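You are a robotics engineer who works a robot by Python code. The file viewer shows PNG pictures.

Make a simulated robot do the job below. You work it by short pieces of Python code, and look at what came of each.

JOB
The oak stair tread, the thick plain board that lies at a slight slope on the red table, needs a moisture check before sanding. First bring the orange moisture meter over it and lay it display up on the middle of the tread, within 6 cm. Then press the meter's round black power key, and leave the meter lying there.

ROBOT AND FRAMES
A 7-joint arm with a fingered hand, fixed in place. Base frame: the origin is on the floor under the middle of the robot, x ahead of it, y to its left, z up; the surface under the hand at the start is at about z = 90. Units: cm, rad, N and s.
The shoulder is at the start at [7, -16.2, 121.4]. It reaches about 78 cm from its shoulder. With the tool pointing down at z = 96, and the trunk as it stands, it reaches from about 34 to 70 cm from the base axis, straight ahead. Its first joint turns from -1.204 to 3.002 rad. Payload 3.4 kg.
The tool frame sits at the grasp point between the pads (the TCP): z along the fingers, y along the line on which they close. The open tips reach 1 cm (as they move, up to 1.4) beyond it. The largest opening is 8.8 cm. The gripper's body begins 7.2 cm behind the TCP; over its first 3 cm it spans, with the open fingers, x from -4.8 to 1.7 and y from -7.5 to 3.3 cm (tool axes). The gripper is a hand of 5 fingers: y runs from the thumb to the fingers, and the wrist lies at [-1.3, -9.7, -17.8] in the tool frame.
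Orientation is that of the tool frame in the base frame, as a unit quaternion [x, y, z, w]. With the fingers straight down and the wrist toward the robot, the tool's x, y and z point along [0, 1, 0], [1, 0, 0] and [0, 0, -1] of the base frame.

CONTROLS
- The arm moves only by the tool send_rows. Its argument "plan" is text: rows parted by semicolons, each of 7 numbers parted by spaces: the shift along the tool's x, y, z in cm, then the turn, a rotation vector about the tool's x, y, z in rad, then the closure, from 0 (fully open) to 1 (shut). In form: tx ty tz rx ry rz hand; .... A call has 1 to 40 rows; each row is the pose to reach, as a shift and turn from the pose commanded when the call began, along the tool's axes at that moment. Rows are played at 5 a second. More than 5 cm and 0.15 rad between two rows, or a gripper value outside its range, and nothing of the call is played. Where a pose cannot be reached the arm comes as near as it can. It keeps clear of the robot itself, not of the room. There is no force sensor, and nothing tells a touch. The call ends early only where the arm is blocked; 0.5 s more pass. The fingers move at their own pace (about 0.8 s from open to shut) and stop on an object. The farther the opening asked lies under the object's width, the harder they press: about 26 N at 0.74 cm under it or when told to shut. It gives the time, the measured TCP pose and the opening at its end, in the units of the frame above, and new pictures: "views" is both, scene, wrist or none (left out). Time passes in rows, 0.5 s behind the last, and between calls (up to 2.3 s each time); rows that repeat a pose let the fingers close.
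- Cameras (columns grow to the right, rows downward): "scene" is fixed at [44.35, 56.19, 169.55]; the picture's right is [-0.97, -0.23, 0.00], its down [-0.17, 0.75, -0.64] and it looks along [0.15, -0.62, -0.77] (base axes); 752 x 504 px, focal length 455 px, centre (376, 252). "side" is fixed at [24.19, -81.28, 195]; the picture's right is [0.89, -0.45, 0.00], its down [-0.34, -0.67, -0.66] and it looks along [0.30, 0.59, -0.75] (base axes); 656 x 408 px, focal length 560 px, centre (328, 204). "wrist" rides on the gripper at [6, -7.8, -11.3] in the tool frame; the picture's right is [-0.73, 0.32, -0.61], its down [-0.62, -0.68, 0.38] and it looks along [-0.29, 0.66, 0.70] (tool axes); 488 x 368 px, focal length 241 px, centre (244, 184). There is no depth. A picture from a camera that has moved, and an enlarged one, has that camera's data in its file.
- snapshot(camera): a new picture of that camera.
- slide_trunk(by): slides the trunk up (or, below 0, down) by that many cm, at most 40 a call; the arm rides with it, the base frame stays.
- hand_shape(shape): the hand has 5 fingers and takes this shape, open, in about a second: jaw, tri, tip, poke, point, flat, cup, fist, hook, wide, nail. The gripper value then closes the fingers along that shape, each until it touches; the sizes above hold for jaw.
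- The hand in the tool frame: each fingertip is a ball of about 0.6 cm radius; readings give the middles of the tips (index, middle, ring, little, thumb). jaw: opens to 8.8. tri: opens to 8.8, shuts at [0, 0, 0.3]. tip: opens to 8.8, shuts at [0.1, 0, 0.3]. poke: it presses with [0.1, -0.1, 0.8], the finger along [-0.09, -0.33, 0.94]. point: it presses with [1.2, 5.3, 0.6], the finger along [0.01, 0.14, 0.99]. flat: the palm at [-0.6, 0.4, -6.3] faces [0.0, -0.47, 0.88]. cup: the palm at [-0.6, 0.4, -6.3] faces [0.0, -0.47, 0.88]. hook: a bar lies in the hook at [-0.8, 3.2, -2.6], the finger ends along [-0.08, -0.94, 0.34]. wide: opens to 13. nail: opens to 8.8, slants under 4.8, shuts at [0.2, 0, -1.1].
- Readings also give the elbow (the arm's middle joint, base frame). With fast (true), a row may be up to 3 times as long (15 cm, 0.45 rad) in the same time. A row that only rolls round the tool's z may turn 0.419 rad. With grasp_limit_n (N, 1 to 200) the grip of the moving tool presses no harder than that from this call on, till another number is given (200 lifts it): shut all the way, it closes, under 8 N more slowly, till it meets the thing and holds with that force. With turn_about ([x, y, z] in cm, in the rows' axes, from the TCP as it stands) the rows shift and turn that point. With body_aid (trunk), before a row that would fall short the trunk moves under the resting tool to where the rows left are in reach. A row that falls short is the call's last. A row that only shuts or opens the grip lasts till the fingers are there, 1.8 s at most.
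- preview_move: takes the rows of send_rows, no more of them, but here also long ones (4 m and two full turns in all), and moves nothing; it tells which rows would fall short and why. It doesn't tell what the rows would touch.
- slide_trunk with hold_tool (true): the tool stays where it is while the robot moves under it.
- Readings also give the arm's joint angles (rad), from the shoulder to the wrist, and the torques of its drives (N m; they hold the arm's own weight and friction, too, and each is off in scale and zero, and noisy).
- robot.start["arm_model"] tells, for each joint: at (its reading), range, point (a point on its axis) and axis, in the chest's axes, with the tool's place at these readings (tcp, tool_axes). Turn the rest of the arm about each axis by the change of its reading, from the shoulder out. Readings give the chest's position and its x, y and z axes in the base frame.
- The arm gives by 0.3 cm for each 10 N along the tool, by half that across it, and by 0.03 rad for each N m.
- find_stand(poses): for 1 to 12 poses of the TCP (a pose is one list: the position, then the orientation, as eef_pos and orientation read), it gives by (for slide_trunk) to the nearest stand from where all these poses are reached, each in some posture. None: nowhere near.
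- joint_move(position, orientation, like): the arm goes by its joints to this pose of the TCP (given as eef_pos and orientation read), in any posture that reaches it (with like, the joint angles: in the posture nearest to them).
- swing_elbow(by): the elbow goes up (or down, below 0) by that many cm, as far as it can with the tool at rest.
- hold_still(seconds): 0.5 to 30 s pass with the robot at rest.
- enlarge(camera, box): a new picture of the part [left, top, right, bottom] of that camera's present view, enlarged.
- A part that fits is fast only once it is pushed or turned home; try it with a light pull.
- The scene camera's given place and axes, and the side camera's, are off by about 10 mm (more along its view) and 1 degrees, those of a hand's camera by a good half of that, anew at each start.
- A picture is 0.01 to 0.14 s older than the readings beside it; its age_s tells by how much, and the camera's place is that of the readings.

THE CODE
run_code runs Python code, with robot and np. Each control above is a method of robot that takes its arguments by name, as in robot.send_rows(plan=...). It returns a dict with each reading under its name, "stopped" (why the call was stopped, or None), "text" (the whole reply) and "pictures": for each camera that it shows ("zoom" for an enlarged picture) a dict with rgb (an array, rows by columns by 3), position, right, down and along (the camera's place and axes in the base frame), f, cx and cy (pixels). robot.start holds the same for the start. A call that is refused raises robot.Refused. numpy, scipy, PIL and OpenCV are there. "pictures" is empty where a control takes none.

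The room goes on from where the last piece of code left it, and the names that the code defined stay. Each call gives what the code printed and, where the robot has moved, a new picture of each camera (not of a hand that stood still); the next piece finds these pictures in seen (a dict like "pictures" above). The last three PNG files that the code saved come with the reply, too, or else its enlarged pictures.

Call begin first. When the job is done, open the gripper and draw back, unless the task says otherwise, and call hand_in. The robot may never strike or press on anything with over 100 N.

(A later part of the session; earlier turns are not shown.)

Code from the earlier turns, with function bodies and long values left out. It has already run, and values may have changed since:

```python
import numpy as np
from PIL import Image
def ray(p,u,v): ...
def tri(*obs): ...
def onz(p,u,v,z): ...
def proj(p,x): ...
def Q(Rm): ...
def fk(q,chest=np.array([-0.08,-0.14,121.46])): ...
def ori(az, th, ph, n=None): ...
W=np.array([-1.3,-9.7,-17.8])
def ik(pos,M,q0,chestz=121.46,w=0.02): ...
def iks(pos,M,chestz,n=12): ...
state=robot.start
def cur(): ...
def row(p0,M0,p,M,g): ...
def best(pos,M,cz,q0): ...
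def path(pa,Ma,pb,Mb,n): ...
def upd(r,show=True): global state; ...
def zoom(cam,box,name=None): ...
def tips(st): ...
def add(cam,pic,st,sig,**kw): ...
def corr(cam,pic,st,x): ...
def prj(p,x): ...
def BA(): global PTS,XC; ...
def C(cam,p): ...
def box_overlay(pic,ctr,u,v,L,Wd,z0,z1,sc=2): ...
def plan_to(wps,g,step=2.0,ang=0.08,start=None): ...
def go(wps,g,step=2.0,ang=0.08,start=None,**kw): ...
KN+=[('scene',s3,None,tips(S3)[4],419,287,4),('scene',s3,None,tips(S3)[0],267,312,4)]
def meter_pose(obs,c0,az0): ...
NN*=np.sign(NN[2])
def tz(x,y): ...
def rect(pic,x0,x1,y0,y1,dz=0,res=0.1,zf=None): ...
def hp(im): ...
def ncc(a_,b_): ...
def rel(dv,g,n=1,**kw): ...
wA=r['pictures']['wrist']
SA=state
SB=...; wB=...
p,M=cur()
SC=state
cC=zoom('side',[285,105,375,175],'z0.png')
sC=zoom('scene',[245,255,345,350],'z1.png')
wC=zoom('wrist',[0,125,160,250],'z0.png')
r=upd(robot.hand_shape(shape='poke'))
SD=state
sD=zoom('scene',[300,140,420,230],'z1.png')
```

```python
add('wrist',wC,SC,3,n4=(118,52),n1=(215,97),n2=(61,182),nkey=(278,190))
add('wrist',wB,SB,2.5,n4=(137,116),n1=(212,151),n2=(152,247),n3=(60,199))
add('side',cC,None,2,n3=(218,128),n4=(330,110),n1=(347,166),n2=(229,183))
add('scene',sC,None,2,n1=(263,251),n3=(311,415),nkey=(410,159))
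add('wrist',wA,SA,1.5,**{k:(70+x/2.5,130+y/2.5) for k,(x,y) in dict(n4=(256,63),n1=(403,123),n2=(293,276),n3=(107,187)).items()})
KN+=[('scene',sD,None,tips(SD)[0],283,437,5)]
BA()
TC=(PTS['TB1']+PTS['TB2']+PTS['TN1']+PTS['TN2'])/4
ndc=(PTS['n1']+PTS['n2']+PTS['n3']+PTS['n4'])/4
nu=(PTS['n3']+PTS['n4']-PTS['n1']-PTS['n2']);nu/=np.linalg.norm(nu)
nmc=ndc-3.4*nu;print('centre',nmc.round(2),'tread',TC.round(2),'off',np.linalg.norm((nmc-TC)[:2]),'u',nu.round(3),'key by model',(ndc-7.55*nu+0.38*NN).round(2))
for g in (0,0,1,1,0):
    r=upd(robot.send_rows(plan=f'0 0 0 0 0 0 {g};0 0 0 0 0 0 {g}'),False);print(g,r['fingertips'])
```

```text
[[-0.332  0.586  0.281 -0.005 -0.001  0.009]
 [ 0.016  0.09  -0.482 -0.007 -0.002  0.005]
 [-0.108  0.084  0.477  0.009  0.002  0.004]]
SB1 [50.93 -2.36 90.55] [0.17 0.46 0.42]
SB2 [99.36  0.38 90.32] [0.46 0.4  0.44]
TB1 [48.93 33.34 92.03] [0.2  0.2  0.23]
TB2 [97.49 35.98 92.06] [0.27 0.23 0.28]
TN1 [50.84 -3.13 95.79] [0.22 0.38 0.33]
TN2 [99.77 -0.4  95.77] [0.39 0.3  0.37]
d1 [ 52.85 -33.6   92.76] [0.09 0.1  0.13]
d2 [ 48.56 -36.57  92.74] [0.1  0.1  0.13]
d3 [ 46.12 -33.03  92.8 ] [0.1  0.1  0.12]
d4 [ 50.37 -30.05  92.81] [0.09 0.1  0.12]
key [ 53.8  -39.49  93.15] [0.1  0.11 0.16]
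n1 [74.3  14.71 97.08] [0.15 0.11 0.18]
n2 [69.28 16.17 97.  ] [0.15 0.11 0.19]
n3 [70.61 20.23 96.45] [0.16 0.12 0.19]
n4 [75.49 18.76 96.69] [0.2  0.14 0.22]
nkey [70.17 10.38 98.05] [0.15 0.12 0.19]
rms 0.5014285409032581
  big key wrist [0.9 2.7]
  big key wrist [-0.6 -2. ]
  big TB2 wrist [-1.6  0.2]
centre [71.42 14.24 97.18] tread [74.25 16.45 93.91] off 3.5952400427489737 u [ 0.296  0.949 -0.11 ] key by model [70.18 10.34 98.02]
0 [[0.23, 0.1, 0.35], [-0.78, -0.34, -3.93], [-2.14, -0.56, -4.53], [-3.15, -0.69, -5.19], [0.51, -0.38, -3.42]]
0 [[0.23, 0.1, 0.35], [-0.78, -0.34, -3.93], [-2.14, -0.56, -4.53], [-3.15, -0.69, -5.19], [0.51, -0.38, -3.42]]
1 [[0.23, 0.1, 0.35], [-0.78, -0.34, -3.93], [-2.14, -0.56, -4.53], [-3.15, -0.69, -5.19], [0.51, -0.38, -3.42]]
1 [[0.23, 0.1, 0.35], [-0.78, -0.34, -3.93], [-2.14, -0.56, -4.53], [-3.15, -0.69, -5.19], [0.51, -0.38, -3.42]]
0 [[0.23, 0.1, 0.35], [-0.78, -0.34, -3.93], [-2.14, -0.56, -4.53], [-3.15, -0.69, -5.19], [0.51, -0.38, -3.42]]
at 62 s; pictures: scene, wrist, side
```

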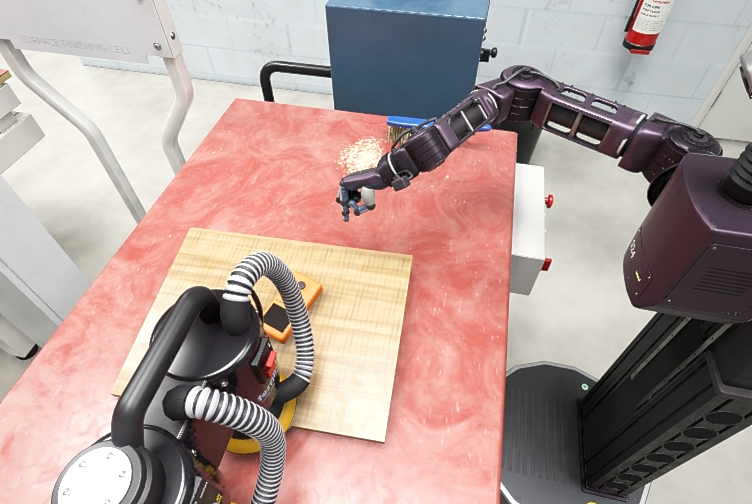

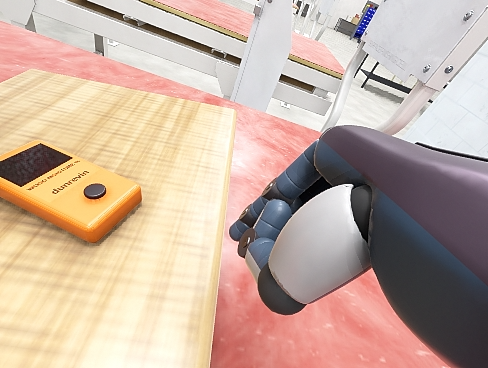

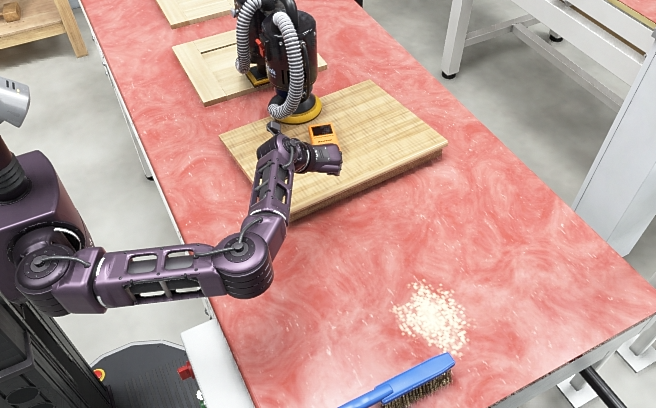

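```python
KEY=np.array([70.17,10.36,98.03]);FT=np.array([0.18,0.1,0.3])
MK=ori(112,5.4,18,NN);print(MK@np.array([-0.09,-0.33,0.94]),-NN)
def kp(h): return KEY+NN*(0.6+h)-MK@FT
wp=[(np.array([65,2,104.5]),MK),(kp(4.5),MK),(kp(2),MK)]
pl=plan_to(wp+[(kp(-0.6),MK)],0,step=1.5,ang=0.06)
print(kp(0),(kp(0)+MK@W).round(1),np.linalg.norm(kp(0)+MK@W-[6.9,-16.1,114]))
upd(robot.slide_trunk(by=-3.5,hold_tool=True))
pl=plan_to(wp+[(kp(-0.6),MK)],0,step=1.5,ang=0.06)
pv=robot.preview_move(plan=pl)['text'];print(pv)
if 'every row' in pv:
    go(wp,0,step=1.5,ang=0.06)
    print(state['fingertips'],tips(state)[0].round(2),state['joint torques'])
    SE=state
    wE=zoom('wrist',[130,140,330,320],'z0.png')
    sE=zoom('scene',[255,235,375,345],'z1.png')
    cE=zoom('side',[285,105,375,175],'z2.png')
```

```text
[-0.01584004 -0.11405479 -0.99365014] [ 0.00417433 -0.1047819  -0.99448646]
[70.07525539 10.18855164 98.88934581] [ 57.5   3.4 113.4] 54.27054471080547
stopped None pos [64.0, -1.94, 105.34] w 0.01 q [ 1.72  0.51 -1.62  1.56  0.98 -1.04  1.57] chest 114.13 elbow [35.11, -28.65, 118.04]
every row is in reach
fingertips at the last pose, as now bent (base frame): [[70.2, 10.3, 97.8], [69.2, 8.8, 101.8], [69.2, 7.4, 102.4], [69.4, 6.4, 102.9], [68.8, 10.1, 101.3]]
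stopped None pos [69.88, 10.33, 100.61] w 0.01 q [ 1.65  0.02 -1.69  0.87  1.18 -0.73  0.67] chest 113.62 elbow [38.01, -13.67, 116.01]
  err [-0.19 -0.07 -0.27] [0.005 0.001 0.002]
[[0.23, 0.1, 0.35], [-0.78, -0.34, -3.93], [-2.14, -0.56, -4.53], [-3.15, -0.69, -5.19], [0.51, -0.38, -3.42]] [ 69.96  10.62 100.3 ] [17.44, 0.77, 3.72, 0.17, -0.25, 0.51, 0.12]
at 68 s; pictures: scene, wrist, side, z0.png, z1.png, z2.png
```

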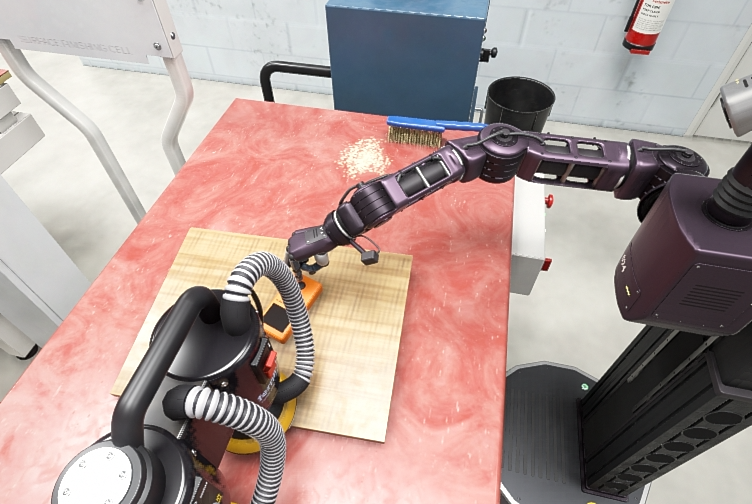

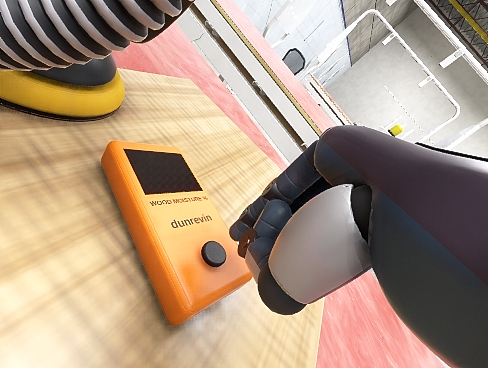

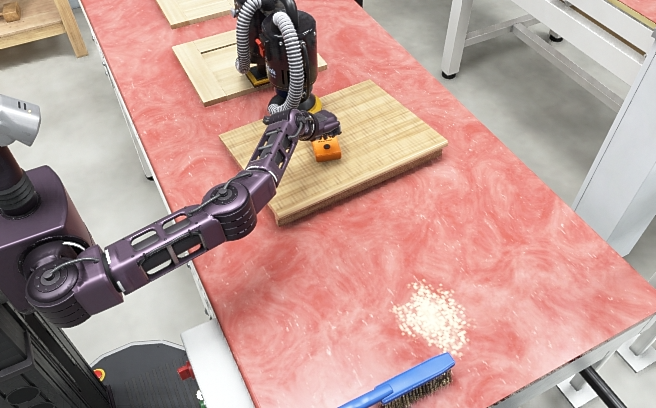

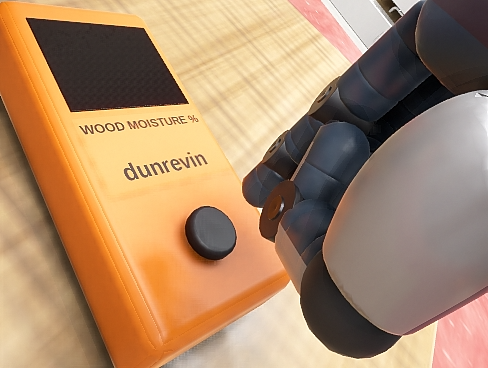

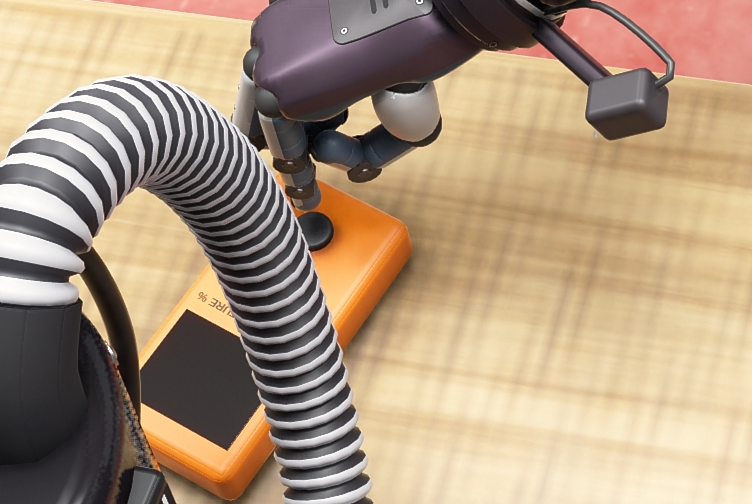

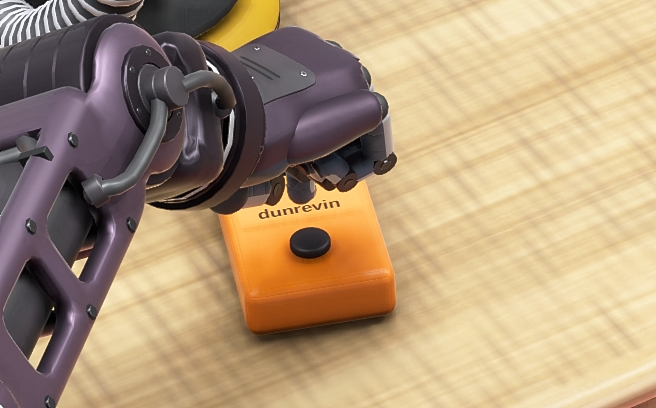

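```python
wEc,sEc,cEc=C('wrist',wE),C('scene',sE),C('side',cE)
k_,e1=tri((wEc,212,232),(sEc,314,228),(cEc,310,240));t_,e2=tri((wEc,261,189),(sEc,303,196),(cEc,301,189))
print(k_,e1,t_,e2,'tip-key',(t_-k_).round(2),'lateral',((t_-k_)-NN*((t_-k_)@NN)).round(2))
print([proj(p_,tips(state)[0]) for p_ in (wEc,sEc,cEc)],[proj(p_,KEY) for p_ in (wEc,sEc,cEc)])
```

```text
[70.18 10.3  97.92] [0.13, 0.05, 0.1] [ 70.05  10.63 100.63] [0.2, 0.14, 0.13] tip-key [-0.13  0.33  2.71] lateral [-0.12  0.04 -0.01]
[array([255.5, 189.8]), array([309.4, 202.3]), array([300.7, 198.3])] [array([216.2, 226.5]), array([314. , 228.8]), array([308. , 239.3])]
at 68 s; pictures: none, as the robot has not moved
```

```python
def dispval(pic):
    p_=C('wrist',pic);uv=proj(p_,ndc).astype(int);return pic['rgb'][uv[1]-4:uv[1]+5,uv[0]-8:uv[0]+9].mean((0,1)).round(0)
r=rel(-NN*1.2+[0.1,0,0],0,n=3,views='wrist');print(dispval(r['pictures']['wrist']))
base=np.array(r['joint torques'])
for i in range(4):
    r=rel(-NN*0.2,0,views='wrist');print('  h',((tips(state)[0]-KEY)@NN-0.6).round(2),dispval(r['pictures']['wrist']))
    if r['joint torques'][0]<base[0]-1.5: break
wF=zoom('wrist',[110,110,330,320],'z0.png')
cF=zoom('side',[300,120,360,170],'z1.png')
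```

```text
None [70.2, 10.28, 99.43] 0.01 [16.98, 0.66, 3.59, 0.02, -0.27, 0.5, 0.11] 113.62 [0.23, 0.1, 0.35] [0.51, -0.38, -3.42]
[56. 47. 44.]
None [70.27, 10.29, 99.23] 0.01 [16.76, 0.05, 3.67, 0.36, -0.3, 0.61, 0.13] 113.62 [0.23, 0.1, 0.35] [0.51, -0.38, -3.42]
  h 0.31 [60. 51. 48.]
None [70.31, 10.33, 99.1] 0.01 [16.45, -0.45, 3.79, -0.41, -0.31, 0.59, 0.08] 113.62 [0.23, 0.1, 0.35] [0.51, -0.38, -3.42]
  h 0.18 [54. 46. 43.]
None [70.22, 10.15, 98.93] 0.01 [16.85, -0.53, 3.7, -0.47, -0.29, 0.62, 0.1] 113.62 [0.23, 0.1, 0.35] [0.51, -0.38, -3.42]
  h -0.01 [55. 47. 44.]
None [70.34, 10.27, 98.79] 0.01 [16.89, -0.26, 3.69, -0.32, -0.33, 0.61, 0.13] 113.62 [0.23, 0.1, 0.35] [0.51, -0.38, -3.42]
  h -0.13 [55. 47. 44.]
at 71 s; pictures: scene, wrist, side, z0.png, z1.png
```

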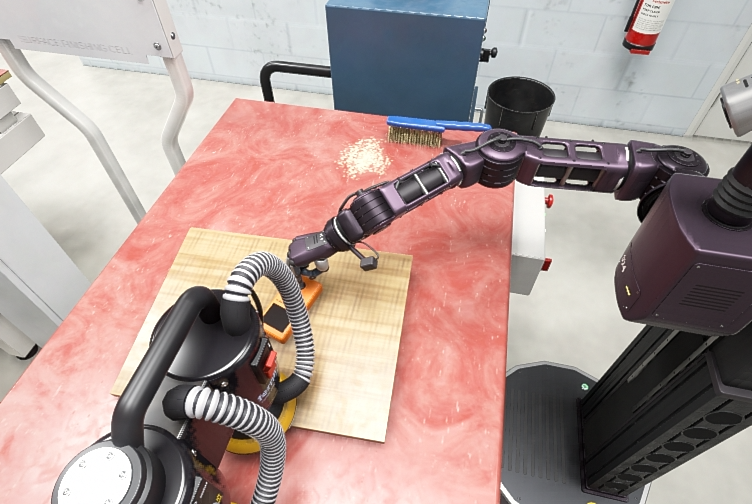

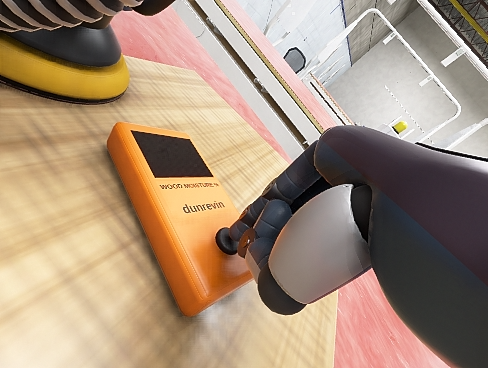

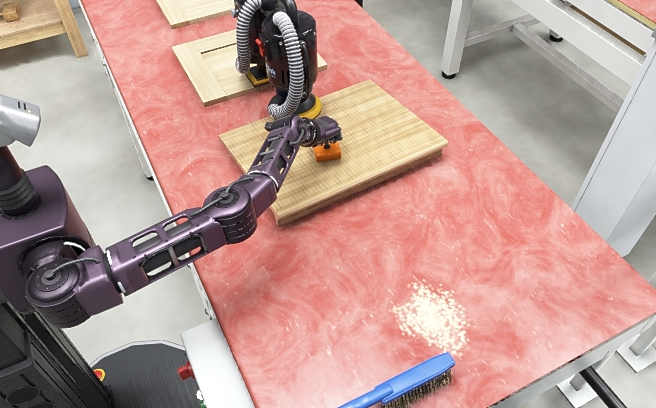

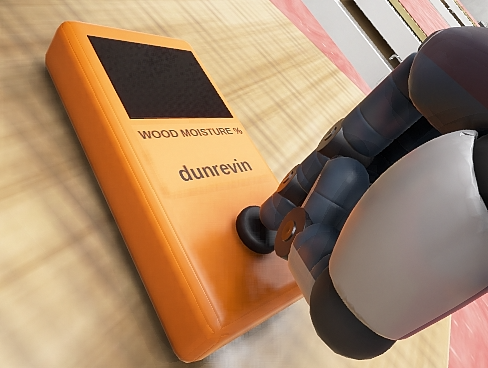

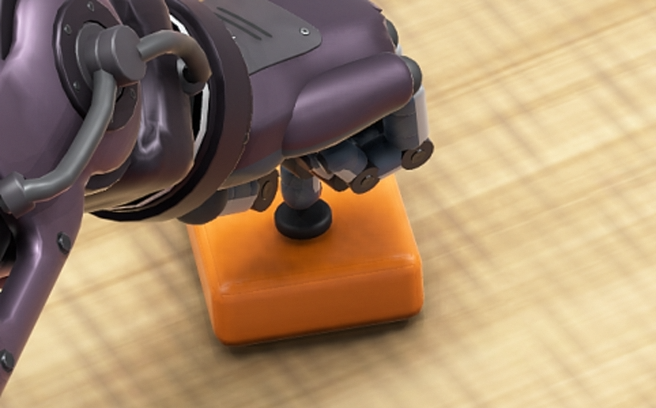

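```python
for i in range(5):
    r=rel(-NN*0.2,0,views='wrist');dv=dispval(r['pictures']['wrist']);print('  h',((tips(state)[0]-KEY)@NN-0.6).round(2),dv)
    if r['joint torques'][0]<base[0]-5 or dv.mean()>80: break
wF=zoom('wrist',[110,110,330,320],'z0.png')
cF=zoom('side',[300,120,360,170],'z1.png')
```

```text
None [70.32, 10.16, 98.59] 0.01 [16.83, 0.73, 3.8, 0.12, -0.23, 0.53, 0.08] 113.62 [0.23, 0.1, 0.35] [0.51, -0.38, -3.42]
  h -0.34 [56. 48. 44.]
None [70.2, 10.12, 98.33] 0.01 [15.79, -0.5, 3.46, -0.12, -0.04, 0.41, 0.05] 113.62 [0.23, 0.1, 0.35] [0.51, -0.38, -3.42]
  h -0.61 [122.  75.  68.]
at 72 s; pictures: scene, wrist, side, z0.png, z1.png
```

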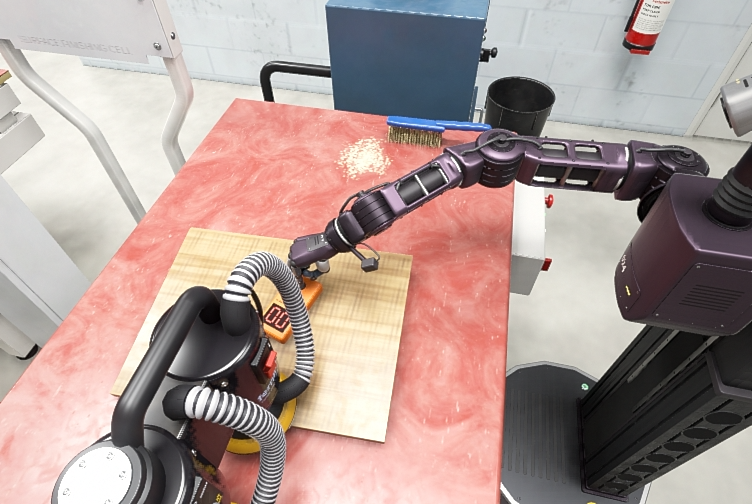

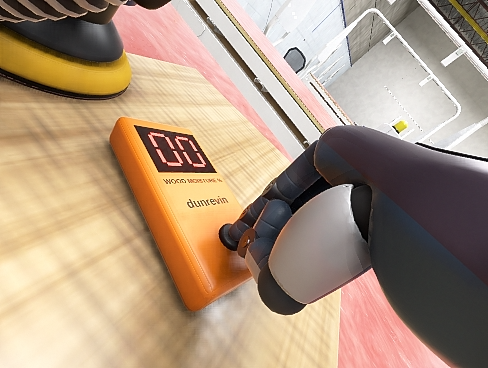

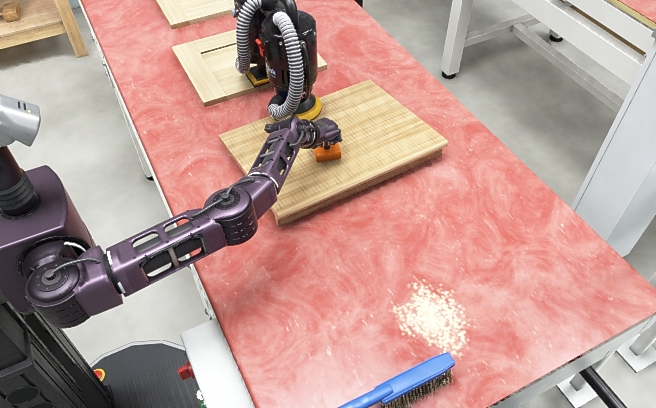

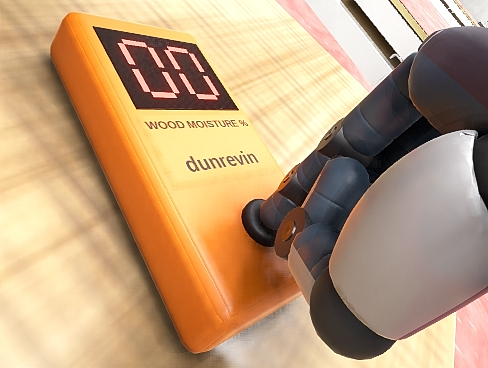

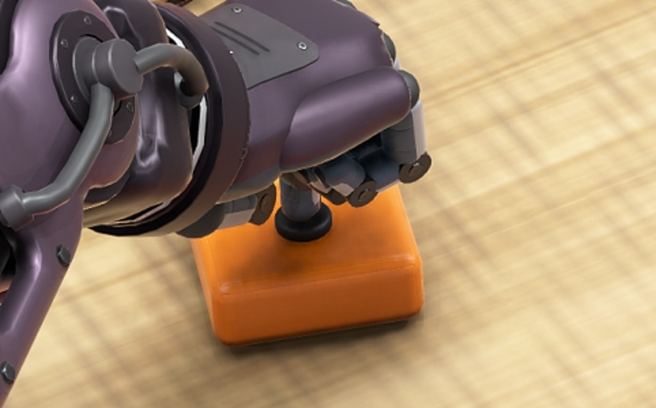

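```python
r=rel(NN*4,0,n=4,views='wrist');print(dispval(r['pictures']['wrist']))
p,M=cur()
go([(np.array([64,0,107]),M),(np.array([55,-18,112]),M)],0,step=2)
upd(robot.hand_shape(shape='jaw'))
upd(robot.hold_still(seconds=6))
cG=zoom('side',[205,65,465,235],'z0.png')
cH=zoom('side',[290,112,365,172],'z1.png')
sG=zoom('scene',[245,255,345,350],'z2.png')
```

```text
None [70.26, 10.61, 102.3] 0.01 [17.49, -0.16, 3.74, -0.52, -0.19, 0.47, 0.02] 113.35 [0.22, 0.08, 0.14] [0.51, -0.38, -3.42]
[128.  74.  68.]
stopped None pos [54.8, -17.93, 112.06] w 0.01 q [ 2.01  1.05 -1.67  1.87  1.44 -0.94  0.52] chest 113.3 elbow [23.22, -41.64, 120.81]
  err [-0.2   0.07  0.06] [ 0.001 -0.003 -0.   ]
stopped None pos [54.78, -17.96, 112.07] w 7.98 q [ 2.01  1.05 -1.67  1.87  1.44 -0.94  0.52] chest 113.3 elbow [23.22, -41.64, 120.81]
stopped None pos [54.78, -17.96, 112.08] w 8.32 q [ 2.01  1.05 -1.67  1.87  1.44 -0.94  0.52] chest 113.3 elbow [23.22, -41.64, 120.81]
at 84 s; pictures: scene, wrist, side, z0.png, z1.png, z2.png
```

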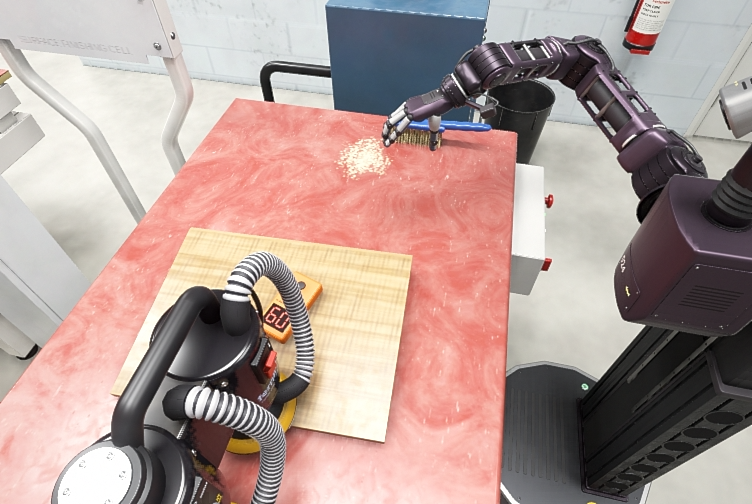

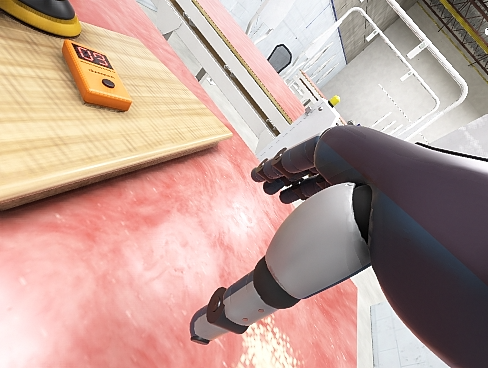

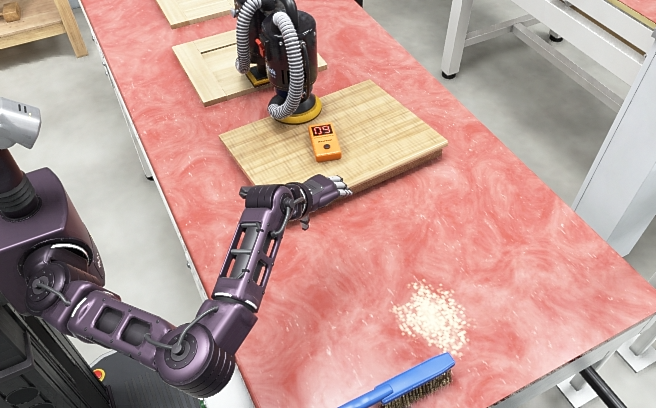

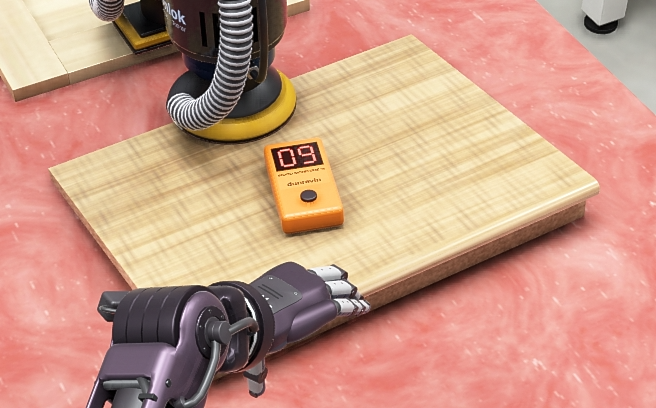

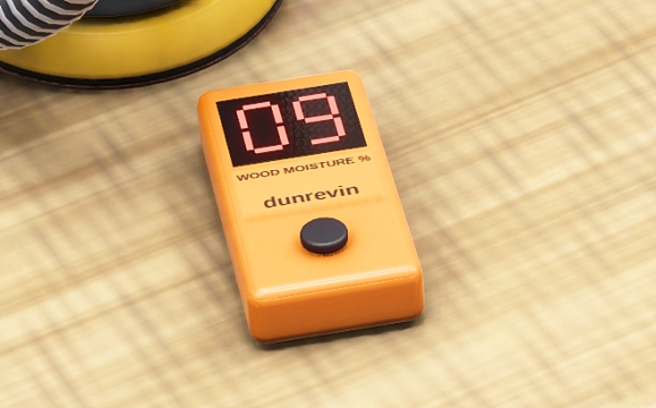

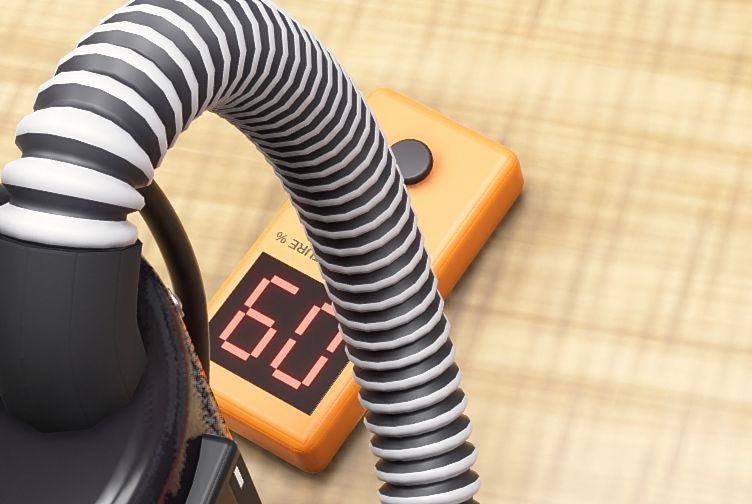

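Request:
hand_in()

```text
Handed in.
```

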